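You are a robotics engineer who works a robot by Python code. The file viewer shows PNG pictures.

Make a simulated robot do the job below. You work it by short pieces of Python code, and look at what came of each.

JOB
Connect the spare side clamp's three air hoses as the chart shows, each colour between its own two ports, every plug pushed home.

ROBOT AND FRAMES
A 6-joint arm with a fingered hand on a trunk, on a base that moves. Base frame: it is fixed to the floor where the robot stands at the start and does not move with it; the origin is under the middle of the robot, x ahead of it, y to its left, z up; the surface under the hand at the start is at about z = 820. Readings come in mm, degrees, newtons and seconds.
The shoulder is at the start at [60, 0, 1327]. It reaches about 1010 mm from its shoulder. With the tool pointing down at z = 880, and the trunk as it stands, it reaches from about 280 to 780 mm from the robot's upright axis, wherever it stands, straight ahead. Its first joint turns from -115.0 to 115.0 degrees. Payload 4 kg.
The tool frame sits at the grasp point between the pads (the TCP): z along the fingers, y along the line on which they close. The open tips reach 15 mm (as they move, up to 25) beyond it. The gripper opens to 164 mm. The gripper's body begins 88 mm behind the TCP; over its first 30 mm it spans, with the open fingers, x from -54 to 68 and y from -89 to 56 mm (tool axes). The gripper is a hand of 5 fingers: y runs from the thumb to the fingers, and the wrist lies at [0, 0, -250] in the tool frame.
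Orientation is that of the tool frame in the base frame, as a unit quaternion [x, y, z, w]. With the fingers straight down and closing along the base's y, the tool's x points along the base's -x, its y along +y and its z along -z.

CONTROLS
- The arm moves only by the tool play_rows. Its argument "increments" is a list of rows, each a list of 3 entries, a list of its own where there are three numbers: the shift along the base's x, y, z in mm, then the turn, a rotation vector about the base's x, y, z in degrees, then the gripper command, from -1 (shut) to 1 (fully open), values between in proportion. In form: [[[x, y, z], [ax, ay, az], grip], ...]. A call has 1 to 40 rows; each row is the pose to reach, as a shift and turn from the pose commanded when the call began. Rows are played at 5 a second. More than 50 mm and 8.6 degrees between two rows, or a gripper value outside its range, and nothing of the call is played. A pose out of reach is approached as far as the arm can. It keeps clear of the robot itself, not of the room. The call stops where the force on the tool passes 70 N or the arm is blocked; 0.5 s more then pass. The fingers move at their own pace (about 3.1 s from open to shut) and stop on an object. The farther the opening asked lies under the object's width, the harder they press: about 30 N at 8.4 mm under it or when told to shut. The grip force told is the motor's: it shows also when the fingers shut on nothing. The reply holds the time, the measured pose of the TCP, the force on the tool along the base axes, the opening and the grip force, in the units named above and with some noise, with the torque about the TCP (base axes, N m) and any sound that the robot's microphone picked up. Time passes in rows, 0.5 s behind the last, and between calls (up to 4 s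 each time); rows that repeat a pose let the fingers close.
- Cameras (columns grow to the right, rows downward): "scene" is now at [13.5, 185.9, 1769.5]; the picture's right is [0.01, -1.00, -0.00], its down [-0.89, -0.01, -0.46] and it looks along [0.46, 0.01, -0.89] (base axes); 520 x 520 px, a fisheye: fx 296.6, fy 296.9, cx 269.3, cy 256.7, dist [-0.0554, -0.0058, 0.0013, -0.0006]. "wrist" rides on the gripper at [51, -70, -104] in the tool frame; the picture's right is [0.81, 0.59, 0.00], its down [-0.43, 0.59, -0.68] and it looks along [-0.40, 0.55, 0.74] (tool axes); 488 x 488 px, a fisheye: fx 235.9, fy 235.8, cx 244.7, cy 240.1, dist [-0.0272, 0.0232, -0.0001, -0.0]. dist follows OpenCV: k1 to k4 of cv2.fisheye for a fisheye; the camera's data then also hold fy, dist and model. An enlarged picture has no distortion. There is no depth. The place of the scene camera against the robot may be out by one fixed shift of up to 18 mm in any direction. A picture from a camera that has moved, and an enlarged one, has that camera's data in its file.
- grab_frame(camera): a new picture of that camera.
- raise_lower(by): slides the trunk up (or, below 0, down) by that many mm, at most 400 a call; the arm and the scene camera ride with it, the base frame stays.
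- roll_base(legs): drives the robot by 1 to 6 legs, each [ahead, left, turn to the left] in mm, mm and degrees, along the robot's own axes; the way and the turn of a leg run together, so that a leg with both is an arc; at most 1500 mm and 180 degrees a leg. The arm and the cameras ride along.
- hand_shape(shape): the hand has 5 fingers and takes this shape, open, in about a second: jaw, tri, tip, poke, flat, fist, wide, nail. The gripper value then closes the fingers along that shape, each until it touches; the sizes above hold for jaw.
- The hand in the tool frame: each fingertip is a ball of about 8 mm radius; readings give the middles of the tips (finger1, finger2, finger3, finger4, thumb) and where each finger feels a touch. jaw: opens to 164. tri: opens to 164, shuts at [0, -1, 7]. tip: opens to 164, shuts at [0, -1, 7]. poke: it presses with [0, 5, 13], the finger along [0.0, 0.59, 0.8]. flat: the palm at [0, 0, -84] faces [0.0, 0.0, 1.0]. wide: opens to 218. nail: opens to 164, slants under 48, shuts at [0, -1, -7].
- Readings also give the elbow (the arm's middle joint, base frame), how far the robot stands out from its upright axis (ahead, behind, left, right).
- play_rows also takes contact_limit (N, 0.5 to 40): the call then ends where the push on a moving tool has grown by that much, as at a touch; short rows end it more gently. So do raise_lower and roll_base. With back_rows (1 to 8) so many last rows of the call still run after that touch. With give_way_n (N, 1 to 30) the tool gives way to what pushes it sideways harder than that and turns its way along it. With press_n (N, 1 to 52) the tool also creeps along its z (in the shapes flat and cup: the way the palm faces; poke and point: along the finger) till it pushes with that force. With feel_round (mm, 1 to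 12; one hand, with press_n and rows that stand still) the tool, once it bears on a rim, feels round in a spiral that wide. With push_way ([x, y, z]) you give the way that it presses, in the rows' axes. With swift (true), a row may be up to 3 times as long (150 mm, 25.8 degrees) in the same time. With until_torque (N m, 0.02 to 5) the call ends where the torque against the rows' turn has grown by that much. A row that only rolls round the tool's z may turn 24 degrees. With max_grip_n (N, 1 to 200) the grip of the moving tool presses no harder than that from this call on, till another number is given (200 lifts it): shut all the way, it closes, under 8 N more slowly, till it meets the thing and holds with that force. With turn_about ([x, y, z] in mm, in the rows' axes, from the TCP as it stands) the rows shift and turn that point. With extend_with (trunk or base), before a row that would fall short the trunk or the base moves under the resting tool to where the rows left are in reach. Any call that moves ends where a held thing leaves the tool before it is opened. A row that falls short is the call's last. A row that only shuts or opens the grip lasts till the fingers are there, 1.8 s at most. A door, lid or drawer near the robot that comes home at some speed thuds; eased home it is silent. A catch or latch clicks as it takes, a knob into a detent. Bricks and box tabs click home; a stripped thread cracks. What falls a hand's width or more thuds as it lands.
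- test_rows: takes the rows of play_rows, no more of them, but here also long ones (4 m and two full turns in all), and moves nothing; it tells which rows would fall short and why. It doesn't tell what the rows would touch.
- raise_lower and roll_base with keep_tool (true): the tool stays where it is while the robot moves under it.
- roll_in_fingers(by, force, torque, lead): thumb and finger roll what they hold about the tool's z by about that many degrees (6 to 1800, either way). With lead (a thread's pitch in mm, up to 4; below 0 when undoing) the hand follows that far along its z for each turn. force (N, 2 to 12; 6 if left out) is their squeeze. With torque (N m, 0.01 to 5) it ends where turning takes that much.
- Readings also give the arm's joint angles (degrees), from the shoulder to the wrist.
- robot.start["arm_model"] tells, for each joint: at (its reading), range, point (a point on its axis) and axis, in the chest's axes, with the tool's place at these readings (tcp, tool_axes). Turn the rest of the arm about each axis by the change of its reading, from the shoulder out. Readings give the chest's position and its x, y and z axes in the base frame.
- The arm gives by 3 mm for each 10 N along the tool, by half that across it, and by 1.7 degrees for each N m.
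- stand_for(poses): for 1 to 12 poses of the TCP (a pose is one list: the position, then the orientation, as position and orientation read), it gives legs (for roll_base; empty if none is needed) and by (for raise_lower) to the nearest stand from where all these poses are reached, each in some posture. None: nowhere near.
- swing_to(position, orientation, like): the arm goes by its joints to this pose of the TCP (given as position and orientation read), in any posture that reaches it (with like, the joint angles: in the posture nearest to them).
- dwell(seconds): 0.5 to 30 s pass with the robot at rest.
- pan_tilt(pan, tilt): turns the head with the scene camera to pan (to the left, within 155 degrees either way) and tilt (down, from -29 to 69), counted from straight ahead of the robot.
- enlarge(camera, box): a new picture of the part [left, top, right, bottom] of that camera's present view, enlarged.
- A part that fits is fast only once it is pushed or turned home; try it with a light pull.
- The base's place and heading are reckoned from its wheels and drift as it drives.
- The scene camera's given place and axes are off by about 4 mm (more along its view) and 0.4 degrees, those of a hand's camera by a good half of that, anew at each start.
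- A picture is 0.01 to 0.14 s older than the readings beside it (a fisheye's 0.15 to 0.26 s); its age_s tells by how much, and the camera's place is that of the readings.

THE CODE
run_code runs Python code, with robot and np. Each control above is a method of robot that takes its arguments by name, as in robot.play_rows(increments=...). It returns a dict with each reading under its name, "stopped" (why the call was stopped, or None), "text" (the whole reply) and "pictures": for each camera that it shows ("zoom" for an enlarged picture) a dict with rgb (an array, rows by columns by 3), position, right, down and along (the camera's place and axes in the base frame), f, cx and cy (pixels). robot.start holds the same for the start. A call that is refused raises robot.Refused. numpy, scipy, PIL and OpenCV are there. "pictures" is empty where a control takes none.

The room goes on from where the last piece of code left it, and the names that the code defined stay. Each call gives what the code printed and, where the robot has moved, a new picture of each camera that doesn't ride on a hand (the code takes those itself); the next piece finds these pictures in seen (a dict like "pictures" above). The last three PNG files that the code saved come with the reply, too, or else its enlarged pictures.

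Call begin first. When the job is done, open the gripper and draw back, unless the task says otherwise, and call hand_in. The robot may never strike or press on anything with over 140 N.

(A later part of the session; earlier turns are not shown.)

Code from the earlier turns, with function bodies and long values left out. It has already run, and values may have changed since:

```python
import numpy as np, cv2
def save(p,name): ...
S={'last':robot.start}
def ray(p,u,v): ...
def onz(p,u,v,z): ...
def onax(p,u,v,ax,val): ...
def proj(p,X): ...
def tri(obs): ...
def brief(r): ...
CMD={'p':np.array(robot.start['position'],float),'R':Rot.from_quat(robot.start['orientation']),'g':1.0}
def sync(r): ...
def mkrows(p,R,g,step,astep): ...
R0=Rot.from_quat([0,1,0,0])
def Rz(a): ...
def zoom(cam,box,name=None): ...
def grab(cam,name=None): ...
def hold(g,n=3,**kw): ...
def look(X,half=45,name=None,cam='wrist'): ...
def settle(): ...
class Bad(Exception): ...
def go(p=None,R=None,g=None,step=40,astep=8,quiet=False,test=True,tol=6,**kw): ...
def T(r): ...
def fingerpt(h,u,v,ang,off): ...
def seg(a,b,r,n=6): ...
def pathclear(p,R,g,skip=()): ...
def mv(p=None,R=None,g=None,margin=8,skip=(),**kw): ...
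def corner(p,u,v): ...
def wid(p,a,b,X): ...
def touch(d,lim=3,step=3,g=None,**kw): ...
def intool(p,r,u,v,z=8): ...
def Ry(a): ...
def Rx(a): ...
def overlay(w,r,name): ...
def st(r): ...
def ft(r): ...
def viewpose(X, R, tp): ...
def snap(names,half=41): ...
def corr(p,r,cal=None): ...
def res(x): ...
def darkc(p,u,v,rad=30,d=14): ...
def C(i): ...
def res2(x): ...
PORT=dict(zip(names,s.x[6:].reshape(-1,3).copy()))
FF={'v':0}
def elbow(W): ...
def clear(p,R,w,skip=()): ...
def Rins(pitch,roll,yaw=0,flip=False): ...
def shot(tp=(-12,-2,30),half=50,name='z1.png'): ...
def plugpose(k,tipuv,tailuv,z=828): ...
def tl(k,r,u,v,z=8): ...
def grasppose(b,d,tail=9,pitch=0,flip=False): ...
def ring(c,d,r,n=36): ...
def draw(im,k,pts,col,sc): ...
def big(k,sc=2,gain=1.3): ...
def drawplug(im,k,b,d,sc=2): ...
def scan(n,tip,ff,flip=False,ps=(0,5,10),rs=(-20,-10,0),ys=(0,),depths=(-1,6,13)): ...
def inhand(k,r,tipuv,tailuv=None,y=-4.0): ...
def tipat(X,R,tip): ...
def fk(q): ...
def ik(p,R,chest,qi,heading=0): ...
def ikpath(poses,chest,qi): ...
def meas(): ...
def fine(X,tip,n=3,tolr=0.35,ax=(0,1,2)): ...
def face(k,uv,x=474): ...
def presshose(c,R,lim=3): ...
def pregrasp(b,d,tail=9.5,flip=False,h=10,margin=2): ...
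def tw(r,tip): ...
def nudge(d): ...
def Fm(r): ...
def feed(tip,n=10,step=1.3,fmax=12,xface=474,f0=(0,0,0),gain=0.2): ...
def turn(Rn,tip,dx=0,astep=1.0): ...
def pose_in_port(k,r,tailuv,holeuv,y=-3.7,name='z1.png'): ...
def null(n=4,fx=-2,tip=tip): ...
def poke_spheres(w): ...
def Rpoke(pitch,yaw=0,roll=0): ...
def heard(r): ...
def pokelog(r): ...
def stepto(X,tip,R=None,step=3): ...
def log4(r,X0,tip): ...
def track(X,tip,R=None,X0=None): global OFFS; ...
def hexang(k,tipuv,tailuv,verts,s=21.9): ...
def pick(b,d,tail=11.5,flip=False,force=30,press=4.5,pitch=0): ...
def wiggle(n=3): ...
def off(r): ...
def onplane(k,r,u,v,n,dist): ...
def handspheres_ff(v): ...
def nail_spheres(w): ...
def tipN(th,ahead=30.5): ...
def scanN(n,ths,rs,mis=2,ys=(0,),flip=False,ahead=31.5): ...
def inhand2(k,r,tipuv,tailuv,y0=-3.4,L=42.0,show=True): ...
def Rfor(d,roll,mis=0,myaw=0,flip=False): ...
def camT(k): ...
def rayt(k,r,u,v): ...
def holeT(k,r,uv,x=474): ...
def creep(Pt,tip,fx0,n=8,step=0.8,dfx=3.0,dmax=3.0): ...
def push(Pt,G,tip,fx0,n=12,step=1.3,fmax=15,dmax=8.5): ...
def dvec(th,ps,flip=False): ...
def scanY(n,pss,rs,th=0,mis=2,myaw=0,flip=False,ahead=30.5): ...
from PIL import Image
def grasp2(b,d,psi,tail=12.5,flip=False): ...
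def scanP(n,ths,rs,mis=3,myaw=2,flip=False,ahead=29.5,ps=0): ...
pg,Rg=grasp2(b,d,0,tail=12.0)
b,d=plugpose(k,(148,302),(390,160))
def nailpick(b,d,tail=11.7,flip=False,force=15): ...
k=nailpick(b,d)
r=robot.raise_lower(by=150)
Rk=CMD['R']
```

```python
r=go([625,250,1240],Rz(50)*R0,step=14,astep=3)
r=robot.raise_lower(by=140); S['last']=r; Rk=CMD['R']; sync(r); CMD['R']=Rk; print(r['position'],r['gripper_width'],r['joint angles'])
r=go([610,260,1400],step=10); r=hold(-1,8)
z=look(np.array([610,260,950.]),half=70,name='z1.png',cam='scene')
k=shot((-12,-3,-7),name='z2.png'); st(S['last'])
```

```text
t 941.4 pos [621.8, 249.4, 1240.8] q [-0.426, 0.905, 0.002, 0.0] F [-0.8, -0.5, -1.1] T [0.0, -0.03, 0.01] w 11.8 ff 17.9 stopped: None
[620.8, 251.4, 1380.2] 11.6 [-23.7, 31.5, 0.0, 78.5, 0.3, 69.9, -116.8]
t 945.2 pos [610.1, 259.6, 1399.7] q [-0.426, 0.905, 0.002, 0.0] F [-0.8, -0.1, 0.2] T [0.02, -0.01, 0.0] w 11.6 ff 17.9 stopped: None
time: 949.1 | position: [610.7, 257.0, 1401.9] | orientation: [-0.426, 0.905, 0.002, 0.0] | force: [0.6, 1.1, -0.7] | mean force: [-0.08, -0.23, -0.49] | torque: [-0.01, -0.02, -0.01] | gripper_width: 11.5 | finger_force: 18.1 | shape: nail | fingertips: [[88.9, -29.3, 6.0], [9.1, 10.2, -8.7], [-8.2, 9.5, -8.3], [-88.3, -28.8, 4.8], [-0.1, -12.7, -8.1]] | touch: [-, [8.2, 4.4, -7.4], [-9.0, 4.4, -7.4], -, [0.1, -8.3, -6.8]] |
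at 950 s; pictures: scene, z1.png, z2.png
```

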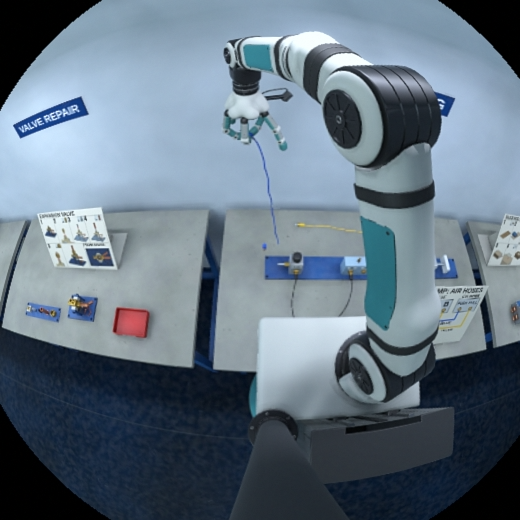

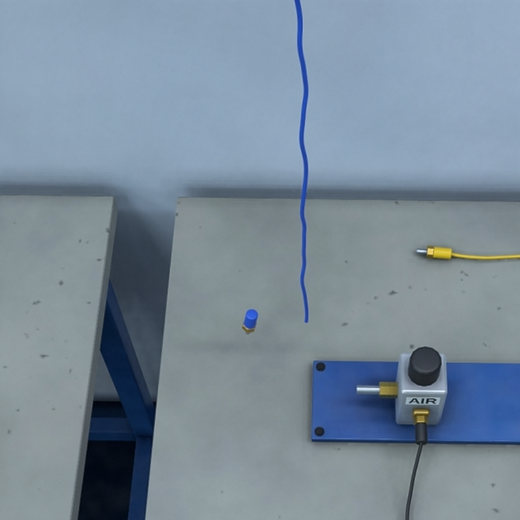

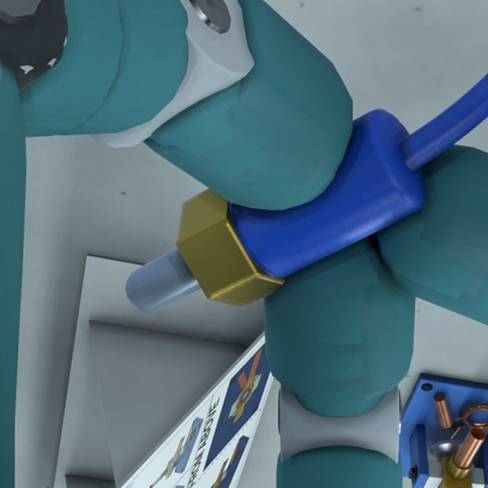

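```python
ims=[]
for i in range(6):
    z=robot.enlarge(camera='scene',box=[240,200,320,280]); ims.append(np.array(Image.fromarray(z['pictures']['zoom']['rgb']).resize((300,300))))
    robot.dwell(seconds=0.5+0.1*i)
Image.fromarray(np.vstack([np.hstack(ims[:3]),np.hstack(ims[3:])])).save('z1.png')
```

```text
at 961 s; pictures: scene, z1.png
```

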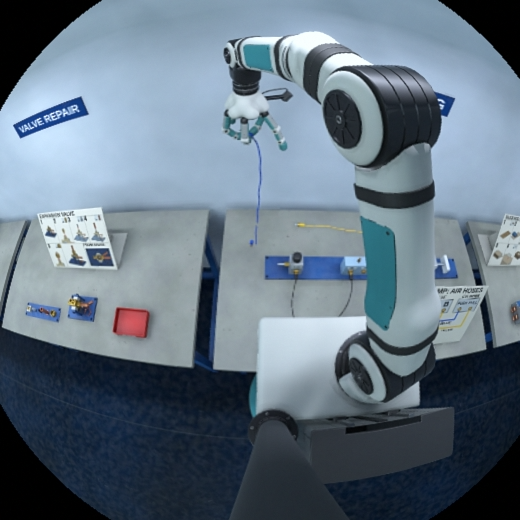

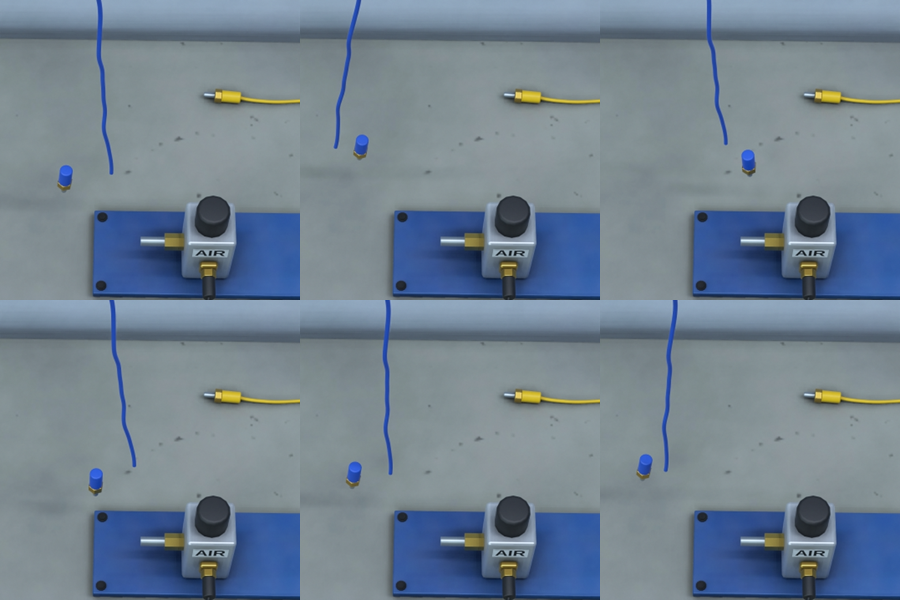

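```python
r=go([400,265,1400],Rz(20)*R0,step=7,astep=3); print(r['joint angles'])
r=robot.raise_lower(by=-55); S['last']=r; Rk=CMD['R']; sync(r); CMD['R']=Rk; print(r['position'],r['gripper_width'],r['joint angles'])
r=robot.dwell(seconds=2)
z=look(np.array([400,265,850.]),half=50,name='z1.png',cam='scene')
```

```text
t 972.1 pos [402.2, 263.8, 1401.7] q [-0.179, 0.984, -0.001, 0.0] F [0.9, 0.2, 0.2] T [0.01, 0.01, -0.01] w 12.2 ff 17.7 stopped: None
[-37.4, 2.2, 0.0, 115.3, 0.0, 62.5, -73.0]
[401.4, 262.7, 1347.6] 12.2 [-37.4, 2.1, 0.0, 115.3, 0.0, 62.4, -73.1]
at 976 s; pictures: scene, z1.png
```

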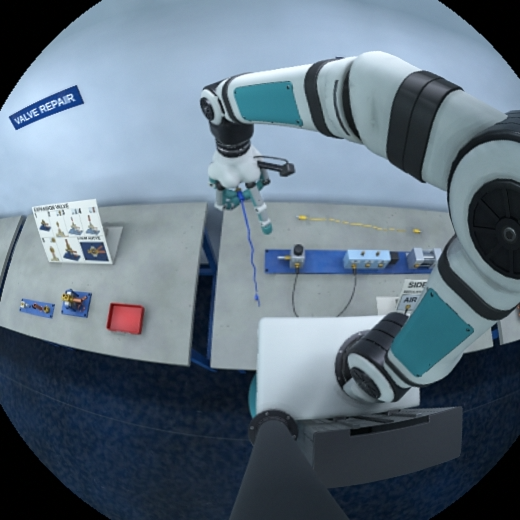

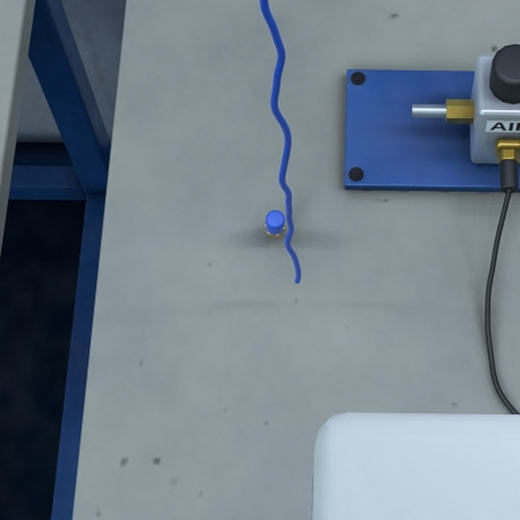

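```python
def trunk(by,keep=False,**kw):
    Rk=CMD['R']; p0=CMD['p'].copy(); r=robot.raise_lower(by=by,keep_tool=keep,**kw); S['last']=r; sync(r); CMD['R']=Rk
    print('trunk',r['position'],r['gripper_width'],r['joint angles'],r['chest position'],r['stopped'],heard(r)); return r
r=trunk(-22); robot.dwell(seconds=2)
z=look(np.array([400,265,850.]),half=50,name='z1.png',cam='scene')
```

```text
trunk [400.4, 264.1, 1324.7] 12.2 [-37.5, 2.2, 0.0, 115.5, 0.0, 62.2, -73.1] [0.3, 3.0, 1378.4] None []
at 984 s; pictures: scene, z1.png
```

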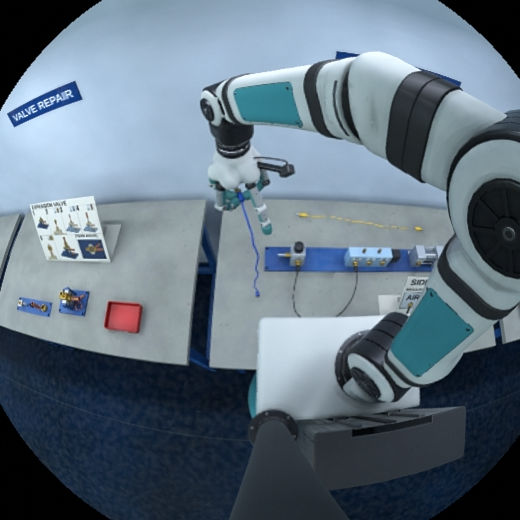

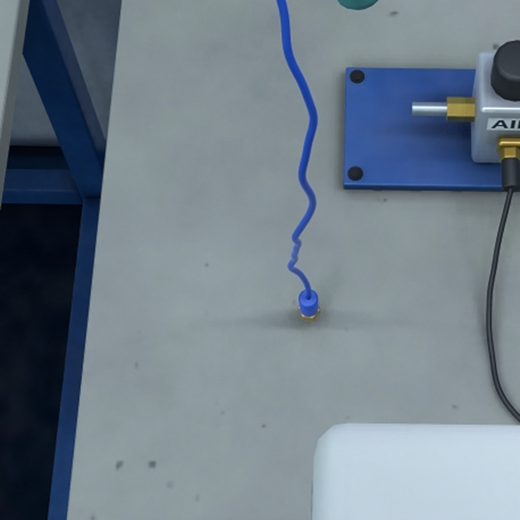

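```python
r=go([410,150,1305],Rz(10)*R0,step=10,astep=3); r=go([420,40,1240],R0,step=12,astep=3)
r=trunk(-190)
r=go([430,40,1000],step=12)
z=look(np.array([400,150,850.]),half=70,name='z1.png',cam='scene')
k=shot((-12,-3,-7),name='z2.png'); st(S['last'])
```

```text
t 988.2 pos [411.0, 148.4, 1304.4] q [-0.092, 0.996, 0.0, 0.001] F [0.6, 0.0, -0.2] T [0.03, 0.0, 0.04] w 11.8 ff 17.6 stopped: None
t 991.0 pos [422.1, 36.8, 1238.7] q [-0.003, 1.0, 0.0, 0.0] F [0.3, 0.2, 0.0] T [0.02, -0.02, -0.02] w 12.0 ff 18.1 stopped: None
trunk [422.4, 38.3, 1048.7] 11.7 [-5.8, -0.6, 0.0, 132.4, -0.1, 48.2, -84.5] [1.4, 2.5, 1187.2] None []
t 995.6 pos [430.1, 39.1, 1000.0] q [-0.003, 1.0, -0.001, -0.001] F [-0.4, 0.8, -0.3] T [0.0, 0.0, 0.03] w 12.0 ff 17.1 stopped: None
time: 996.1 | position: [429.9, 38.9, 1000.2] | orientation: [-0.003, 1.0, -0.001, 0.0] | force: [0.2, 0.2, 0.1] | mean force: [0.07, -0.06, -0.1] | torque: [0.0, 0.0, 0.01] | gripper_width: 12.0 | finger_force: 18.1 | shape: nail | fingertips: [[88.9, -29.3, 6.0], [9.1, 10.2, -8.7], [-7.1, 10.4, -8.1], [-88.3, -28.8, 4.8], [0.0, -12.8, -7.4]] | touch: [-, [7.5, 5.5, -7.1], [-8.3, 6.4, -6.6], -, [-0.5, -8.5, -8.2]] |
at 996 s; pictures: scene, z1.png, z2.png
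```

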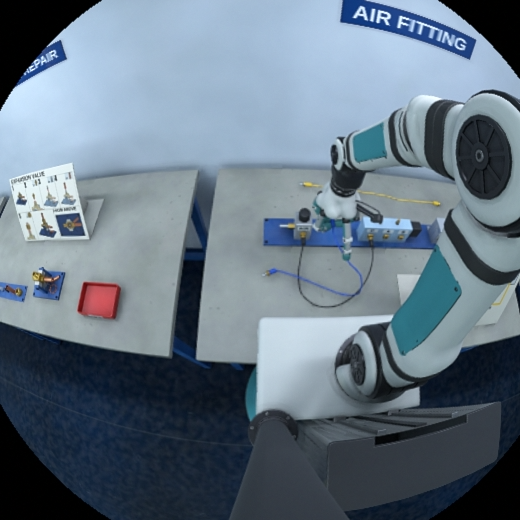

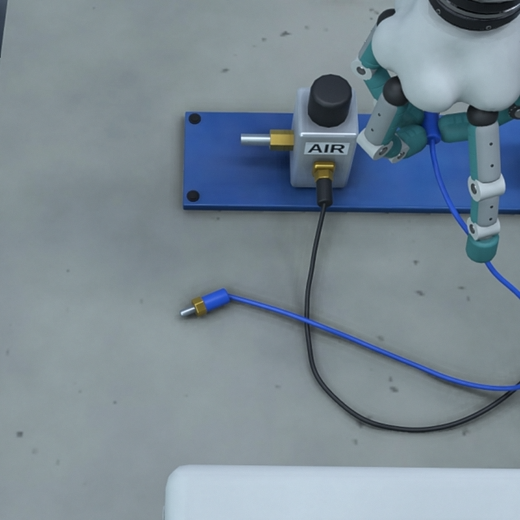

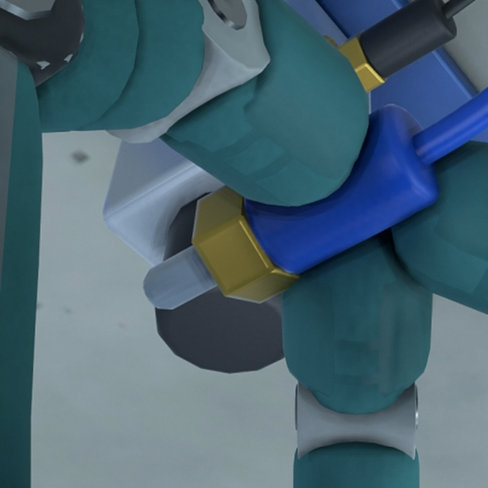

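```python
tipB,dB=inhand2(k,S['shot'][1],(154,290),(412,154))
Gh=np.array([0,-3.4,-7.0]); FF['v']=10; res=[]
for yw in (-45,-35,-25,-15,0,15):
    for rl in (-10,0,10,20,33):
        Rk=Rins(0,rl,yw); dd=Rz(yw).apply([1,0,0]); Gw=np.array([507,162,861.5])-dd*27
        o=[]
        for a,back in ((0,12),(0,0),(18,0),(35,0)):
            R=Rk*Ry(a); 
            if R.apply([-1,0,0])[2]<-0.01: R=Rk*Ry(-a)
            o.append(min(clear(Gw-dd*back-[0,0,3*(a==0)]-R.apply(Gh),R,12)[0] for FF['v'] in (5,15)))
        print(yw,rl,' | '.join('%3.0f %s/%s'%q for q in o))
FF['v']=18
```

```text
tip [-31.69  -3.06  -5.86] tail [10.28 -3.51 -7.38] nosedown 2.1 yaw(+y) 0.6
-45 -10 -20 reg/f4 | -20 reg/f4 | -22 reg/f4 | -34 table/f1
-45 0 -18 reg/f4 | -15 reg/f4 | -17 reg/f4 | -30 table/f1
-45 10 -17 reg/f4 | -10 reg/f4 | -12 reg/f4 | -24 table/f1
-45 20 -18 reg/f4 |  -9 reg/f4 |  -6 reg/f4 | -16 table/f1
-45 33 -17 reg/f4 |  -9 reg/f4 |   1 reg/f4 |  -5 table/f1
-35 -10 -15 reg/f4 | -15 reg/f4 | -16 reg/f4 | -34 table/f1
-35 0 -11 reg/f4 |  -9 reg/f4 | -11 reg/f4 | -30 table/f1
-35 10  -9 reg/f4 |  -3 reg/f4 |  -5 reg/f4 | -24 table/f1
-35 20  -8 reg/f4 |   2 reg/f4 |   2 reg/f4 | -16 table/f1
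-35 33  -8 reg/f4 |   2 reg/f4 |   7 plate/f2 |  -5 table/f1
-25 -10 -10 reg/f4 | -10 reg/f4 | -11 reg/f4 | -34 table/f1
-25 0  -5 reg/f4 |  -2 reg/f4 |  -6 table/f1 | -30 table/f1
-25 10  -2 reg/f4 |   5 reg/f4 |  -1 table/f1 | -24 table/f1
-25 20   0 reg/f4 |  10 reg/f4 |   5 table/f1 | -16 table/f1
-25 33   0 reg/f4 |   9 plate/f2 |   7 plate/f2 |  -5 table/f1
-15 -10  -5 reg/f4 |  -4 reg/f4 | -10 table/f1 | -34 table/f1
-15 0   2 reg/f4 |   6 reg/f4 |  -6 table/f1 | -30 table/f1
-15 10   6 reg/f4 |   6 reg/th |  -1 table/f1 | -24 table/f1
-15 20   7 reg/f4 |   7 reg/th |   5 table/f1 | -16 table/f1
-15 33   8 reg/f4 |   9 plate/f2 |   7 plate/f2 |  -5 table/f1
0 -10  -7 plugAIR/th |  -8 portAIR/th | -10 table/f1 | -34 table/f1
0 0   2 plugAIR/th |  -5 reg/th |  -6 table/f1 | -30 table/f1
0 10   7 reg/th |  -5 reg/th |  -1 table/f1 | -24 table/f1
0 20   7 reg/th |  -5 reg/th |   4 reg/th | -16 table/f1
0 33   9 plate/f3 |   4 reg/th |   8 plate/f2 |  -5 table/f1
15 -10 -10 portAIR/th | -21 reg/th | -11 reg/th | -34 table/f1
15 0  -8 reg/th | -19 reg/th | -10 reg/th | -30 table/f1
15 10  -6 reg/th | -18 reg/th |  -9 reg/th | -24 table/f1
15 20  -4 reg/th | -14 reg/th |  -8 reg/th | -16 table/f1
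15 33  -0 reg/th |  -2 reg/th |  -2 reg/th |  -5 table/f1
at 996 s; pictures: none, as the robot has not moved
```

```python
Rk=Rins(0,15,-15); hd=Rz(-15).apply([1,0,0]); Crod=np.array([507,160.5,870.5]); tip=tipB.copy()
for up in (-3,7,16):
    print(up,clear(Crod+hd*4.5+[0,0,-8+up]-Rk.apply(tip),Rk,12)[:3])
X0=Crod+hd*(-12)+[0,0,-11.5]
r=mv(X0+[-8,3,120]-Rk.apply(tip),Rk,step=15,astep=4); print(r['joint angles'])
r=mv(X0+[-4,2,30]-Rk.apply(tip),Rk,step=12,margin=1)
OFFS=np.zeros(3)
r=track(X0+[-2,1,12],tip,Rk); r=track(X0,tip,Rk); r=track(X0,tip,Rk)
k=shot((-25,-3,-7),half=55)
```

```text
-3 [(5.7, 'reg', 'th'), (8.4, 'rod', 'f3'), (13.8, 'sup', 'th')]
7 [(5.8, 'reg', 'th'), (6.6, 'rod', 'f3'), (13.8, 'sup', 'th')]
16 [(6.7, 'rod', 'f3'), (7.5, 'reg', 'th'), (15.1, 'sup', 'th')]
clr (28.5, 'knob0', 'f4', np.float64(0.88)) t 998.6 pos [456.4, 178.0, 972.2] q [0.125, 0.984, -0.128, -0.019] F [0.0, -0.8, 0.6] T [0.0, -0.01, -0.01] w 12.1 ff 18.0 stopped: None
[-29.7, 24.1, 0.0, 114.6, -13.2, 52.5, -36.7]
Traceback (most recent call last):
  File "code156", line 6, in <module>
    r=mv(X0+[-4,2,30]-Rk.apply(tip),Rk,step=12,margin=1)
  File "code15", line 45, in mv
    if c[0]<margin: raise Bad('clearance %s'%(c,))
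                    ^^^^^^^^^^^^^^^^^^^^^^^^^^^^^^
Bad: clearance (-1.4, 'reg', 'f4', np.float64(0.73))
at 999 s; pictures: scene
```

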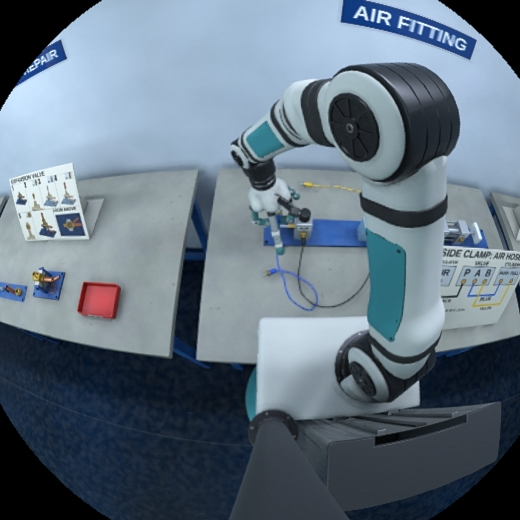

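```python
r=mv(X0+[0,18,70]-Rk.apply(tip),Rk,step=12,margin=5)
r=mv(X0+[0,18,6]-Rk.apply(tip),Rk,step=10,margin=5)
r=mv(X0+[1,4,1]-Rk.apply(tip),Rk,step=6,margin=3)
OFFS=np.zeros(3)
r=track(X0+[1,1,0],tip,Rk); r=track(X0+[3,0,0],tip,Rk)
k=shot((-25,-3,-7),half=55)
```

```text
clr (16.3, 'reg', 'f4', np.float64(1.0)) t 1000.7 pos [463.7, 190.4, 922.0] q [0.125, 0.984, -0.127, -0.019] F [-0.4, 0.2, -0.1] T [-0.01, -0.02, 0.01] w 12.1 ff 18.4 stopped: None
clr (12.4, 'reg', 'f4', np.float64(0.25)) t 1002.8 pos [465.6, 189.8, 857.9] q [0.125, 0.984, -0.127, -0.019] F [0.3, 0.2, 0.0] T [-0.01, 0.0, 0.01] w 12.0 ff 18.0 stopped: None
clr (4.9, 'reg', 'f4', np.float64(1.0)) t 1004.0 pos [465.7, 176.4, 852.9] q [0.125, 0.984, -0.127, -0.019] F [-1.0, 0.1, -0.3] T [-0.01, 0.02, 0.04] w 12.0 ff 17.1 stopped: None
[-0.26  0.02 -0.34] F [-0.18 -0.19 -0.16] T [0.02, 0.01, -0.01] f4 [-88.3, -28.8, 4.8] None w 12.0 18.3
[-0.06 -0.88 -0.34] F [-0.33 -0.01  0.04] T [0.03, -0.01, -0.03] f4 [-88.3, -28.8, 4.8] None w 12.0 17.9
at 1007 s; pictures: scene, z1.png
```

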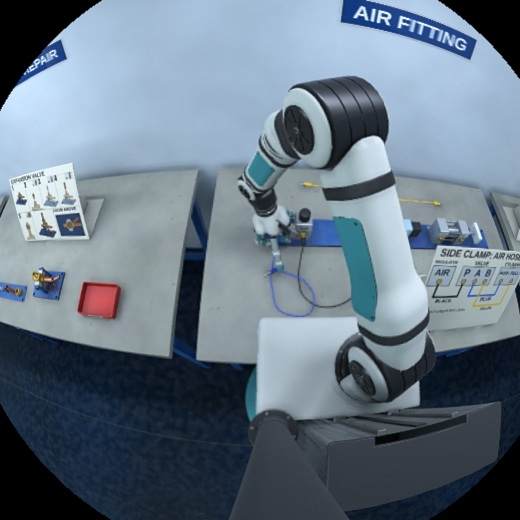

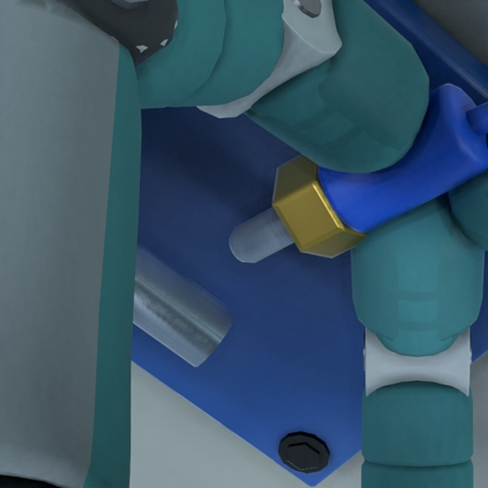

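```python
X1=Crod+hd*4+[0,0,-11.5]
for s_ in (-8,-4,0,0):
    r=track(X1+hd*s_,tip,Rk)
    if np.linalg.norm(Fm(r))>4: raise Bad('contact')
r=hold(-1,3,max_grip_n=11); print(r['gripper_width'],r['finger_force'])
k=shot((-20,-3,-5),half=55,name='z1.png')
def liftsteps(n,dz=2.0):
    for i in range(n):
        e=X1-tw(S['last'],tip)
        r=nudge([np.clip(e[0]*0.5,-0.7,0.7),np.clip(e[1]*0.5,-0.7,0.7),dz]); print((tw(r,tip)-X1),Fm(r),r['gripper_width'],r['finger_force'],(r.get('touch') or [None]*5))
        if np.linalg.norm(Fm(r))>9 or r['gripper_width']<9: break
liftsteps(7)
k=shot((-20,-3,-5),half=55,name='z2.png')
```

```text
[ 0.21 -0.01 -1.14] F [0.22 0.05 0.17] T [-0.01, 0.01, -0.03] f4 [-88.3, -28.8, 4.8] None w 12.1 17.9
[-1.95  0.03  0.16] F [ 0.01  0.19 -0.35] T [0.02, -0.04, -0.03] f4 [-88.3, -28.8, 4.8] None w 12.1 17.9
[1.39 0.06 0.66] F [-0.14  0.1  -0.03] T [-0.01, -0.03, -0.04] f4 [-88.3, -28.8, 4.8] None w 12.1 18.6
[-0.21  1.46  1.26] F [0.08 0.06 0.03] T [-0.03, 0.01, -0.02] f4 [-88.3, -28.8, 4.8] None w 12.0 17.9
12.3 11.6
[-0.21 -0.44  3.06] [-0.14  0.14 -0.13] 12.3 11.0 [None, [7.3, 5.5, -7.5], [-9.7, 5.4, -6.4], None, [-0.3, -8.7, -6.8]]
[ 1.19 -0.34  4.36] [ 0.27  0.1  -1.05] 12.2 11.3 [None, [8.5, 5.1, -8.1], [-10.0, 5.2, -5.3], None, [-0.1, -8.3, -7.0]]
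[0.1  2.75 7.  ] [ 0.34 -0.06 -1.98] 11.6 10.8 [None, [7.7, 4.5, -8.0], [-9.4, 5.0, -2.9], None, [0.6, -8.4, -7.1]]
[0.5  1.45 8.  ] [-0.86  0.27 -2.26] 11.6 10.4 [None, [8.3, 5.1, -8.7], [-9.5, 3.3, -1.8], None, [-0.5, -8.7, -7.1]]
[ 0.22 -0.39 11.09] [-0.18  0.49 -2.78] 11.5 10.8 [None, [8.2, 4.6, -8.3], [-9.4, 5.0, -1.3], None, [-0.2, -7.7, -7.2]]
[-1.1  -0.15 12.3 ] [ 0.    0.31 -2.94] 11.6 10.4 [None, [7.6, 5.3, -8.0], [-9.3, 5.4, 0.1], None, [0.1, -8.0, -5.7]]
[-1.6   0.45 14.5 ] [-0.58  0.18 -3.5 ] 11.6 10.8 [None, [8.4, 5.2, -8.1], [-8.7, 5.4, -0.1], None, [-0.8, -8.0, -5.7]]
at 1020 s; pictures: scene, z1.png, z2.png
```

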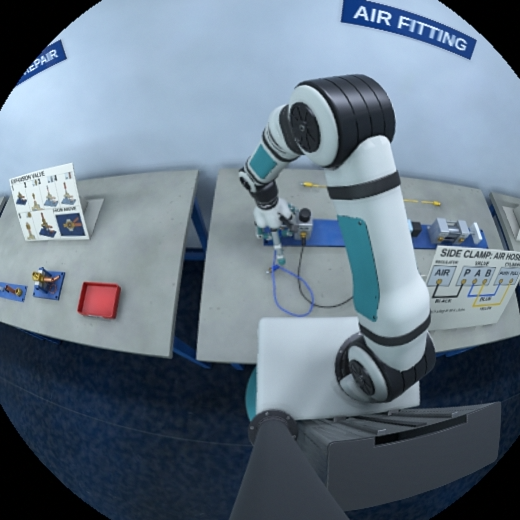

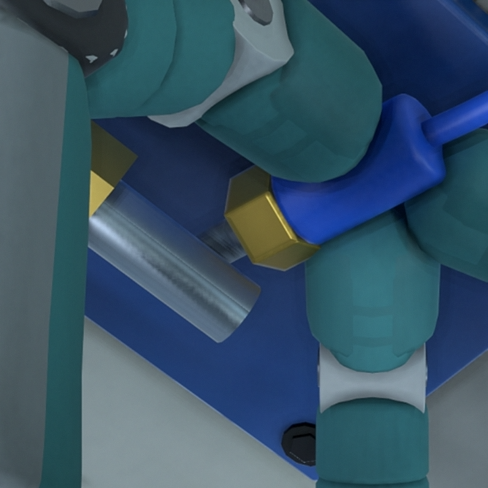

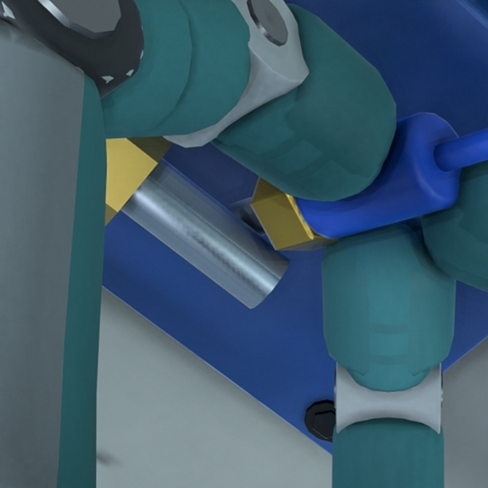

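```python
print(S['last']['fingertips'])
for i in range(4):
    r=nudge([0,0,-2.5]); print(tw(r,tip)-X1,Fm(r),r['gripper_width'],r.get('touch'))
r=nudge(-hd*6); r=nudge(-hd*6)
k=shot((-12,-3,-7),half=50,name='z1.png'); st(S['last'])
```

```text
[[88.9, -29.3, 6.0], [9.1, 10.2, -8.7], [-7.8, 12.1, -6.9], [-88.3, -28.8, 4.8], [-0.4, -12.8, -8.1]]
[-0.99 -0.18 11.15] [-0.94  0.29 -2.18] 12.3 [None, [8.1, 5.1, -6.7], [-8.3, 4.3, 0.8], None, [-0.3, -8.0, -6.3]]
[-0.6   0.83  9.42] [-0.28  0.19 -1.31] 12.4 [None, [7.6, 4.5, -7.3], [-10.5, 3.9, -1.3], None, [-1.7, -7.6, -4.8]]
[0.5  0.83 7.12] [0.09 0.35 0.04] 12.1 [None, [8.4, 5.2, -7.7], [-9.5, 3.7, -1.0], None, [-1.1, -8.0, -4.8]]
[-1.3   0.13  4.42] [ 0.2   0.04 -0.51] 12.1 [None, [7.6, 4.8, -7.4], [-9.6, 5.0, -0.8], None, [-0.9, -7.8, -5.4]]
time: 1024.4 | position: [469.1, 173.0, 856.1] | orientation: [0.124, 0.984, -0.127, -0.018] | force: [0.2, -0.5, 0.0] | mean force: [0.01, -0.15, -0.26] | torque: [-0.02, 0.0, 0.03] | gripper_width: 11.9 | finger_force: 10.9 | shape: nail | fingertips: [[88.9, -29.3, 6.0], [8.2, 11.2, -7.3], [-8.8, 11.5, -7.7], [-88.3, -28.8, 4.8], [0.4, -12.7, -8.0]] | touch: [-, [8.3, 5.6, -7.0], [-9.0, 3.7, -1.2], -, [-0.3, -7.7, -6.3]] |
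at 1024 s; pictures: scene, z1.png
```

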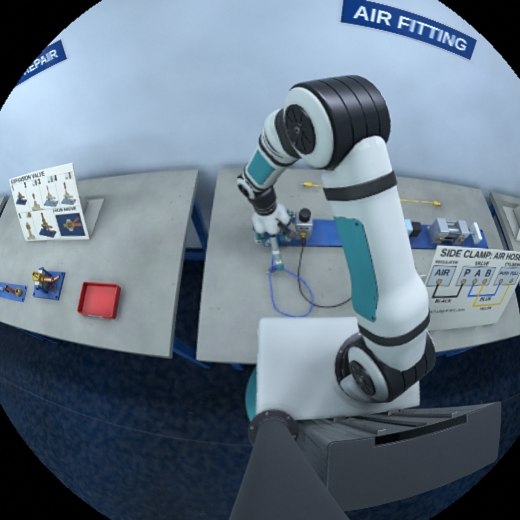

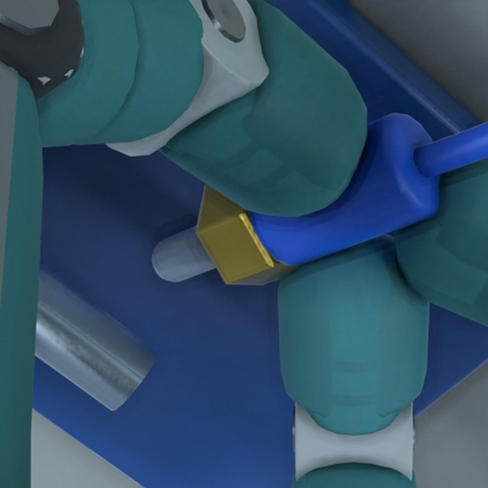

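```python
tip2,d2=inhand2(k,S['shot'][1],(161,262),(420,161))
r=hold(-1,4,max_grip_n=20)
k=shot((-12,-3,-7),half=50,name='z1.png'); st(S['last'])
```

```text
tip [-30.26  -4.42   0.54] tail [11.2  -3.02 -6.01] nosedown 9.0 yaw(+y) -1.9
time: 1025.8 | position: [469.1, 173.0, 856.1] | orientation: [0.124, 0.984, -0.127, -0.018] | force: [0.7, 0.4, 0.0] | mean force: [0.02, 0.42, 0.26] | torque: [-0.01, -0.02, 0.01] | gripper_width: 11.5 | finger_force: 20.2 | shape: nail | fingertips: [[89.6, -29.4, 4.8], [8.1, 10.3, -8.2], [-7.8, 12.4, -8.0], [-88.3, -28.8, 4.8], [0.4, -12.7, -8.0]] | touch: [-, [6.8, 5.3, -8.3], [-6.8, 5.3, -1.8], -, [-1.8, -7.9, -6.4]] |
at 1026 s; pictures: scene, z1.png
```

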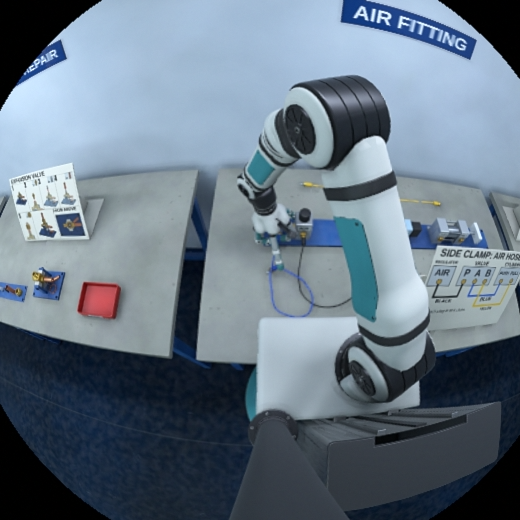

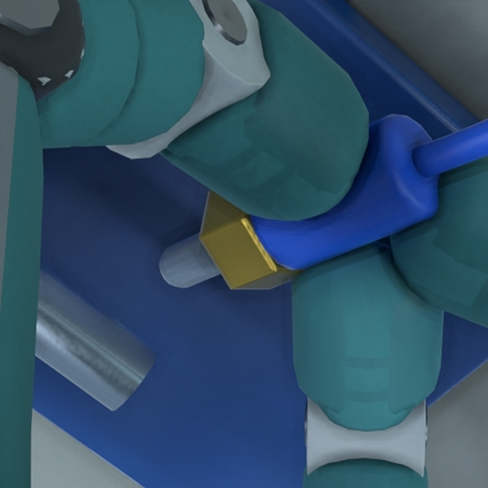

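```python
tip,dN=inhand2(k,S['shot'][1],(169,268),(419,163))
def scanT(n,tip,d,rs,miss=(3,),mys=(2,),flip=False,deps=((0,-2),(15,-2),(15,7),(15,13))):
    old=FF['v']; sf='f1' if flip else 'f4'
    for mis in miss:
      for my in mys:
        for rl in rs:
            R=Rfor(d,rl,mis,my,flip); o=[]
            for ff,dd in deps:
                FF['v']=ff; c=clear(PORT[n]+[dd,0,0]-R.apply(tip),R,12,('port'+n,))
                sp=[q for q in c if q[2]==sf][0]; ot=[q for q in c if q[2]!=sf][0]
                o.append('%3.0f %s, '%sp[:2]+'%3.0f %s/%s'%ot)
            print(n,'mis',mis,'my',my,'roll',rl,' | '.join(o))
    FF['v']=old
scanT('A',tip,dN,(4,8,12,16),mys=(0,2))
r=mv(CMD['p']+[0,14,8],step=8,margin=2); r=mv(CMD['p']+[0,2,70],step=15,margin=5); r=mv(CMD['p']+[0,0,70],step=20)
```

```text
tip [-30.    -3.03   0.36] tail [11.34 -3.54 -7.03] nosedown 10.1 yaw(+y) 0.7
A mis 3 my 0 roll 4  -8 m2,   6 plugP/f3 | -13 valve,   6 plugP/f3 |  -9 valve,   4 portP/f3 |  -4 m2,  -7 valve/f3
A mis 3 my 0 roll 8  -4 m2,   3 plugP/f3 | -13 valve,   3 plugP/f3 |  -8 valve,   1 portP/f3 |   0 m2,  -7 valve/f3
A mis 3 my 0 roll 12  -0 valve,   0 plugP/f3 | -13 valve,   0 plugP/f3 |  -8 valve,  -2 portP/f3 |   4 m2,  -7 valve/f3
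A mis 3 my 0 roll 16   1 valve,  -2 plugP/f3 | -13 valve,  -2 plugP/f3 |  -8 valve,  -4 portP/f3 |   8 m2,  -7 valve/f3
A mis 3 my 2 roll 4  -6 m2,   6 plugP/f3 | -13 valve,   6 plugP/f3 |  -9 valve,   4 portP/f3 |  -2 m2,  -5 valve/f3
A mis 3 my 2 roll 8  -2 m2,   3 plugP/f3 | -13 valve,   3 plugP/f3 |  -8 valve,   2 portP/f3 |   2 m2,  -5 valve/f3
A mis 3 my 2 roll 12   0 valve,   0 plugP/f3 | -13 valve,   0 plugP/f3 |  -7 valve,  -1 portP/f3 |   5 m2,  -5 valve/f3
A mis 3 my 2 roll 16   1 valve,  -2 plugP/f3 | -13 valve,  -2 plugP/f3 |  -7 valve,  -3 portP/f3 |   9 m2,  -5 valve/f3
clr (8.1, 'reg', 'f4', np.float64(0.5)) t 1026.8 pos [469.0, 186.9, 865.6] q [0.124, 0.984, -0.127, -0.018] F [-1.1, -0.5, -0.6] T [0.01, 0.0, 0.0] w 11.2 ff 19.7 stopped: None
clr (11.2, 'reg', 'f4', np.float64(0.12)) t 1028.3 pos [468.9, 187.1, 934.8] q [0.124, 0.983, -0.132, -0.016] F [-0.9, -0.4, -0.2] T [-0.02, -0.02, -0.02] w 11.0 ff 19.9 stopped: None
clr (28.1, 'knob1', 'f4', np.float64(0.12)) t 1029.5 pos [467.9, 188.0, 1005.7] q [0.125, 0.983, -0.132, -0.016] F [-0.4, 0.0, -0.2] T [-0.01, 0.0, 0.01] w 10.9 ff 19.3 stopped: None
at 1030 s; pictures: scene
```

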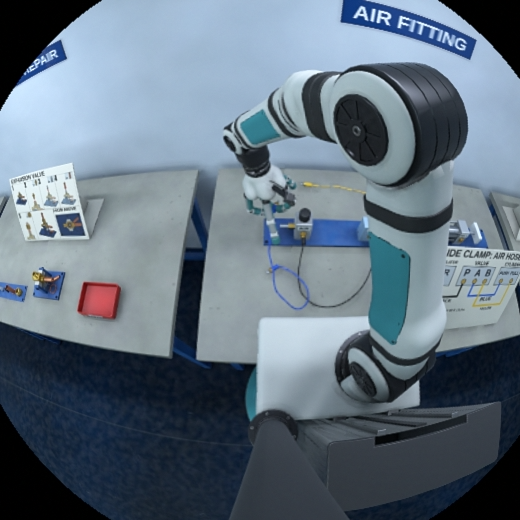

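```python
r=hold(-1,2,max_grip_n=15)
PA=PORT['A'].copy(); Ri=Rfor(dN,9,3,2)
print(ikpath([(PA+[0,0,h]-Ri.apply(tip),Ri) for h in (130,60,0)],r['chest position'],[0,15,0,130,-30,40,-60]))
r=mv(PA+[-5,150,135]-Ri.apply(tip),Ri,step=25,astep=4); r=mv(PA+[5,0,110]-Ri.apply(tip),Ri,step=22); print(r['joint angles'])
k=shot((-12,-3,-7),half=50,name='z1.png'); st(S['last'])
```

```text
[(array([  22.,    7.,    0.,  137.,   -7.,   21., -108.]), 10, np.float64(0.0)), (array([ 22.,  18.,   0., 137., -16.,  10., -99.]), 10, np.float64(0.0)), (array([ 22.,  28.,   0., 135., -74.,   3., -40.]), 12, np.float64(0.0))]
clr (61.8, 'knob0', 'f4', np.float64(0.15)) t 1033.2 pos [440.8, -16.9, 999.1] q [-0.017, 0.99, -0.075, 0.116] F [0.4, -0.6, -0.6] T [-0.03, 0.02, 0.01] w 10.7 ff 14.7 stopped: None
clr (23.6, 'chart', 'cam', np.float64(0.84)) t 1035.6 pos [452.6, -168.3, 972.9] q [-0.018, 0.99, -0.076, 0.115] F [-0.4, -0.4, 0.4] T [-0.01, 0.03, 0.03] w 10.7 ff 15.1 stopped: None
[21.8, 10.0, 0.0, 136.0, -9.2, 18.5, -105.5]
time: 1036.1 | position: [452.5, -167.9, 973.2] | orientation: [-0.018, 0.99, -0.076, 0.116] | force: [1.0, 0.9, 0.0] | mean force: [0.05, 0.0, -0.35] | torque: [0.04, -0.03, -0.01] | gripper_width: 10.3 | finger_force: 15.1 | shape: nail | fingertips: [[89.6, -29.4, 4.8], [8.0, 10.3, -6.9], [-7.9, 10.2, -6.5], [-88.3, -28.8, 4.8], [-0.8, -13.5, -7.5]] | touch: [-, [8.6, 4.1, -5.4], [-8.0, 4.0, -1.1], -, [-0.3, -9.5, -6.5]] |
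at 1036 s; pictures: scene, z1.png
```

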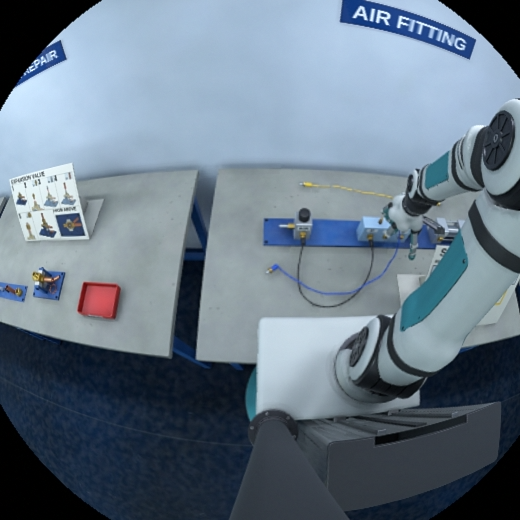

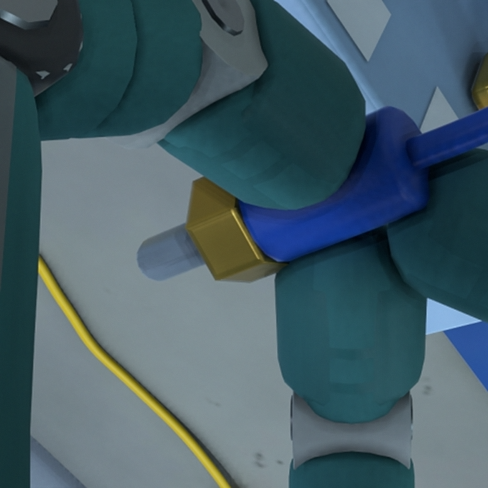

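```python
tip,dN=inhand2(k,S['shot'][1],(147,260),(408,153),y0=-4.0)
Ri=Rfor(dN,9,3,2); r=S['last']
for cz in (1150,1120,1090,1060):
    print(cz,ikpath([(PA+[dx,0,h]-Ri.apply(tip),Ri) for dx,h in ((5,110),(0,40),(-3,0),(10,0))],[0,2,cz],r['joint angles']))
scanT('A',tip,dN,(7,9,11),mys=(2,))
```

```text
tip [-31.79  -5.48   0.01] tail [ 9.87 -3.54 -4.95] nosedown 6.8 yaw(+y) -2.6
1150 [(array([  21.,    6.,    0.,  133.,   -9.,   29., -109.]), 14, np.float64(0.0)), (array([  22.,   16.,    0.,  135.,  -14.,   18., -104.]), 12, np.float64(0.0)), (array([ 22.,  22.,   0., 135., -21.,  11., -96.]), 12, np.float64(0.0)), (array([ 21.,  23.,   0., 133., -20.,  12., -97.]), 14, np.float64(0.0))]
1120 [(array([  21.,    2.,    0.,  132.,   -8.,   34., -110.]), 15, np.float64(0.0)), (array([  22.,   11.,    0.,  135.,  -11.,   22., -107.]), 12, np.float64(0.0)), (array([  22.,   17.,    0.,  135.,  -15.,   16., -102.]), 12, np.float64(0.0)), (array([  21.,   18.,    0.,  133.,  -15.,   17., -102.]), 14, np.float64(0.0))]
1090 [(array([  21.,   -1.,    0.,  130.,   -7.,   38., -111.]), 17, np.float64(0.0)), (array([  22.,    7.,    0.,  134.,   -9.,   27., -109.]), 13, np.float64(0.0)), (array([  22.,   12.,    0.,  135.,  -12.,   20., -106.]), 12, np.float64(0.0)), (array([  21.,   14.,    0.,  133.,  -12.,   21., -105.]), 14, np.float64(0.0))]
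1060 [(array([  21.,   -4.,    0.,  128.,   -6.,   43., -112.]), 14, np.float64(0.0)), (array([  22.,    3.,    0.,  133.,   -8.,   32., -110.]), 14, np.float64(0.0)), (array([  22.,    8.,    0.,  135.,  -10.,   25., -108.]), 12, np.float64(0.0)), (array([  21.,    9.,    0.,  133.,  -10.,   26., -108.]), 14, np.float64(0.0))]
A mis 3 my 2 roll 7  -3 valve,   3 plugP/f3 | -14 valve,   3 plugP/f3 |  -8 valve,   3 portP/f3 |  -5 valve,   0 portP/f3
A mis 3 my 2 roll 9  -3 valve,   1 plugP/f3 | -14 valve,   1 plugP/f3 |  -9 valve,   1 plugP/f3 |  -5 valve,  -2 portP/f3
A mis 3 my 2 roll 11  -3 valve,  -0 plugP/f3 | -15 valve,  -0 plugP/f3 |  -9 valve,  -0 plugP/f3 |  -5 valve,  -3 portP/f3
at 1036 s; pictures: none, as the robot has not moved
```

```python
r=trunk(-65,keep=True)
OFFS=np.zeros(3)
r=mv(PA+[7,0,85]-Ri.apply(tip),Ri,step=10,margin=-3)
for dd,h in ((7,64),(6,48),(5,35),(3,27),(0,21),(-3,15),(-3.5,8),(-3.5,2),(-3.5,0)):
    r=track(PA+[dd,0,h],tip,Ri,PA)
k=shot((-25,-3,-3),half=50,name='z1.png'); st(S['last'])
```

```text
trunk [452.1, -168.5, 975.4] 10.3 [21.8, 1.1, 0.0, 134.2, -6.0, 29.1, -108.9] [1.2, 1.0, 1123.5] None []
clr (31.7, 'chart', 'cam', np.float64(0.33)) t 1038.7 pos [448.3, -169.3, 947.0] q [-0.047, 0.992, -0.078, 0.087] F [-0.2, 0.0, 0.5] T [0.02, 0.0, 0.02] w 10.3 ff 15.4 stopped: None
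[ 6.07  1.59 63.5 ] F [0.32 0.29 0.01] T [0.01, 0.01, -0.01] f4 [-88.3, -28.8, 4.8] None w 10.3 14.9
[ 5.57 -0.11 47.3 ] F [ 0.12  0.4  -0.46] T [0.02, 0.0, -0.04] f4 [-88.3, -28.8, 4.8] None w 10.3 14.5
[ 6.57 -0.41 32.6 ] F [-0.11 -0.17 -0.21] T [0.04, 0.03, 0.0] f4 [-88.3, -28.8, 4.8] None w 10.3 15.0
[ 2.57  0.09 27.1 ] F [-0.13  0.13 -0.27] T [0.0, 0.03, 0.04] f4 [-88.3, -28.8, 4.8] None w 10.4 15.2
[ 1.15  0.5  20.37] F [1.41 0.21 1.28] T [-0.01, -0.11, 0.02] f4 [-91.7, -29.8, 3.9] [-82.1, -27.9, -9.7] w 10.4 15.2
[-4.36  1.4  15.88] F [3.51 0.18 3.31] T [-0.05, -0.17, 0.05] f4 [-98.0, -31.2, -0.2] [-86.6, -29.1, -13.1] w 10.4 14.9
[-5.05 -0.52 11.54] F [2.2  0.84 7.25] T [-0.11, -0.57, 0.11] f4 [-100.5, -32.6, -1.6] [-87.6, -28.6, -16.6] w 10.4 15.3
[-2.61 -0.7   3.39] F [ 2.53 -0.02  6.24] T [-0.02, -0.33, 0.04] f4 [-104.7, -34.0, -6.0] [-87.7, -29.7, -26.1] w 10.4 15.3
[-2.21 -0.2  -0.21] F [ 2.4  -0.34  5.29] T [-0.06, -0.32, 0.04] f4 [-106.8, -35.2, -8.0] [-89.7, -30.0, -29.0] w 10.4 15.1
time: 1051.6 | position: [440.0, -168.9, 862.9] | orientation: [-0.046, 0.992, -0.08, 0.092] | force: [1.7, 0.5, 4.4] | mean force: [1.73, -0.69, 4.14] | torque: [-0.04, -0.29, -0.01] | gripper_width: 10.4 | finger_force: 15.0 | shape: nail | fingertips: [[89.6, -29.4, 4.8], [8.0, 10.3, -6.9], [-7.9, 10.2, -6.5], [-108.3, -35.1, -8.5], [-0.8, -13.5, -7.5]] | touch: [-, [7.7, 3.8, -4.7], [-7.8, 3.2, -1.5], [-88.6, -29.8, -30.3], [0.1, -8.6, -5.9]] | 
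at 1052 s; pictures: scene, z1.png
```

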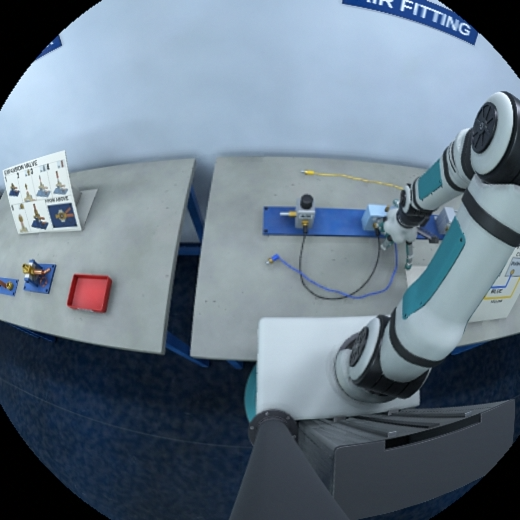

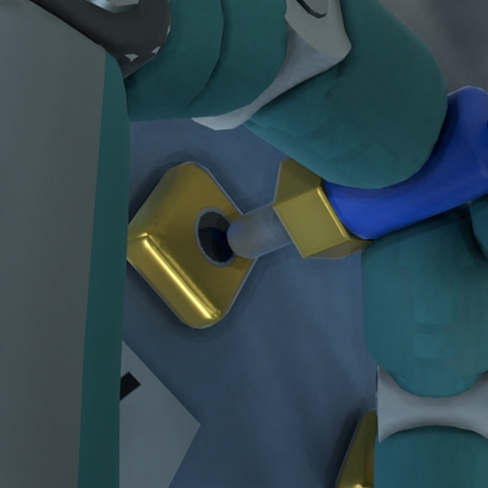

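```python
r=S['shot'][1]; H=holeT(k,r,(216,238)); print('hole',H,H-PA)
o,da=rayt(k,r,237,239); s=(tip-o)@da; tnew=o+da*s; print('tip',tnew,tip); tip=tnew
print('tip-hole',tw(r,tip)-H)
Pt=PA+np.clip((H-PA)*0.7,-1.5,1.5)*[0,1,1]; print(Pt)
creep(Pt,tip,2.0,n=9,step=0.8,dfx=3.5,dmax=3.5)
k=shot((-25,-3,-3),half=50,name='z1.png')
```

```text
hole [ 474.   -172.08  869.45] [ 0.05 -1.33 -0.53]
tip [-31.46  -5.24   0.11] [-31.79  -5.48   0.01]
tip-hole [-2.78  1.34 -0.28]
[ 473.95 -171.68  869.61]
[-3.6   0.59 -1.67] F [2.05 0.33 3.04] T [-0.03, -0.18, 0.04] f4 [-107.7, -33.9, -7.5] [-88.5, -28.9, -29.7] w 10.4 15.5
[-2.89  0.59  0.07] F [1.25 0.28 2.61] T [-0.03, -0.16, 0.06] f4 [-107.2, -34.8, -7.9] [-88.5, -29.1, -29.4] w 10.4 14.8
[ 0.02 -2.32  0.  ] F [1.84 0.43 2.26] T [-0.02, -0.12, 0.08] f4 [-106.5, -33.7, -6.3] [-86.7, -27.8, -29.7] w 10.4 14.5
[-0.38  0.02  1.01] F [ 1.23 -0.19  2.06] T [-0.02, -0.11, 0.0] f4 [-106.5, -33.7, -6.3] [-86.8, -28.6, -29.3] w 10.4 14.6
[ 0.42 -0.78 -0.19] F [ 0.49 -0.33  1.72] T [-0.02, -0.11, -0.08] f4 [-106.5, -33.7, -6.3] [-85.6, -29.9, -31.6] w 10.4 15.2
[ 0.34 -0.99 -1.12] F [-0.01 -0.79  3.43] T [0.01, -0.11, -0.03] f4 [-104.6, -33.9, -6.1] [-84.6, -27.2, -32.2] w 10.4 15.2
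[ 1.25  0.9  -1.59] F [-0.49 -2.07  2.35] T [0.02, -0.08, -0.03] f4 [-104.6, -33.9, -6.1] [-84.9, -27.6, -32.2] w 10.9 15.4
[2.17 1.49 0.29] F [-1.7  -2.15 -0.01] T [-0.01, -0.04, -0.11] f4 [-103.3, -33.9, -5.4] [-83.7, -27.4, -31.8] w 10.9 15.2
at 1058 s; pictures: scene, z1.png
```

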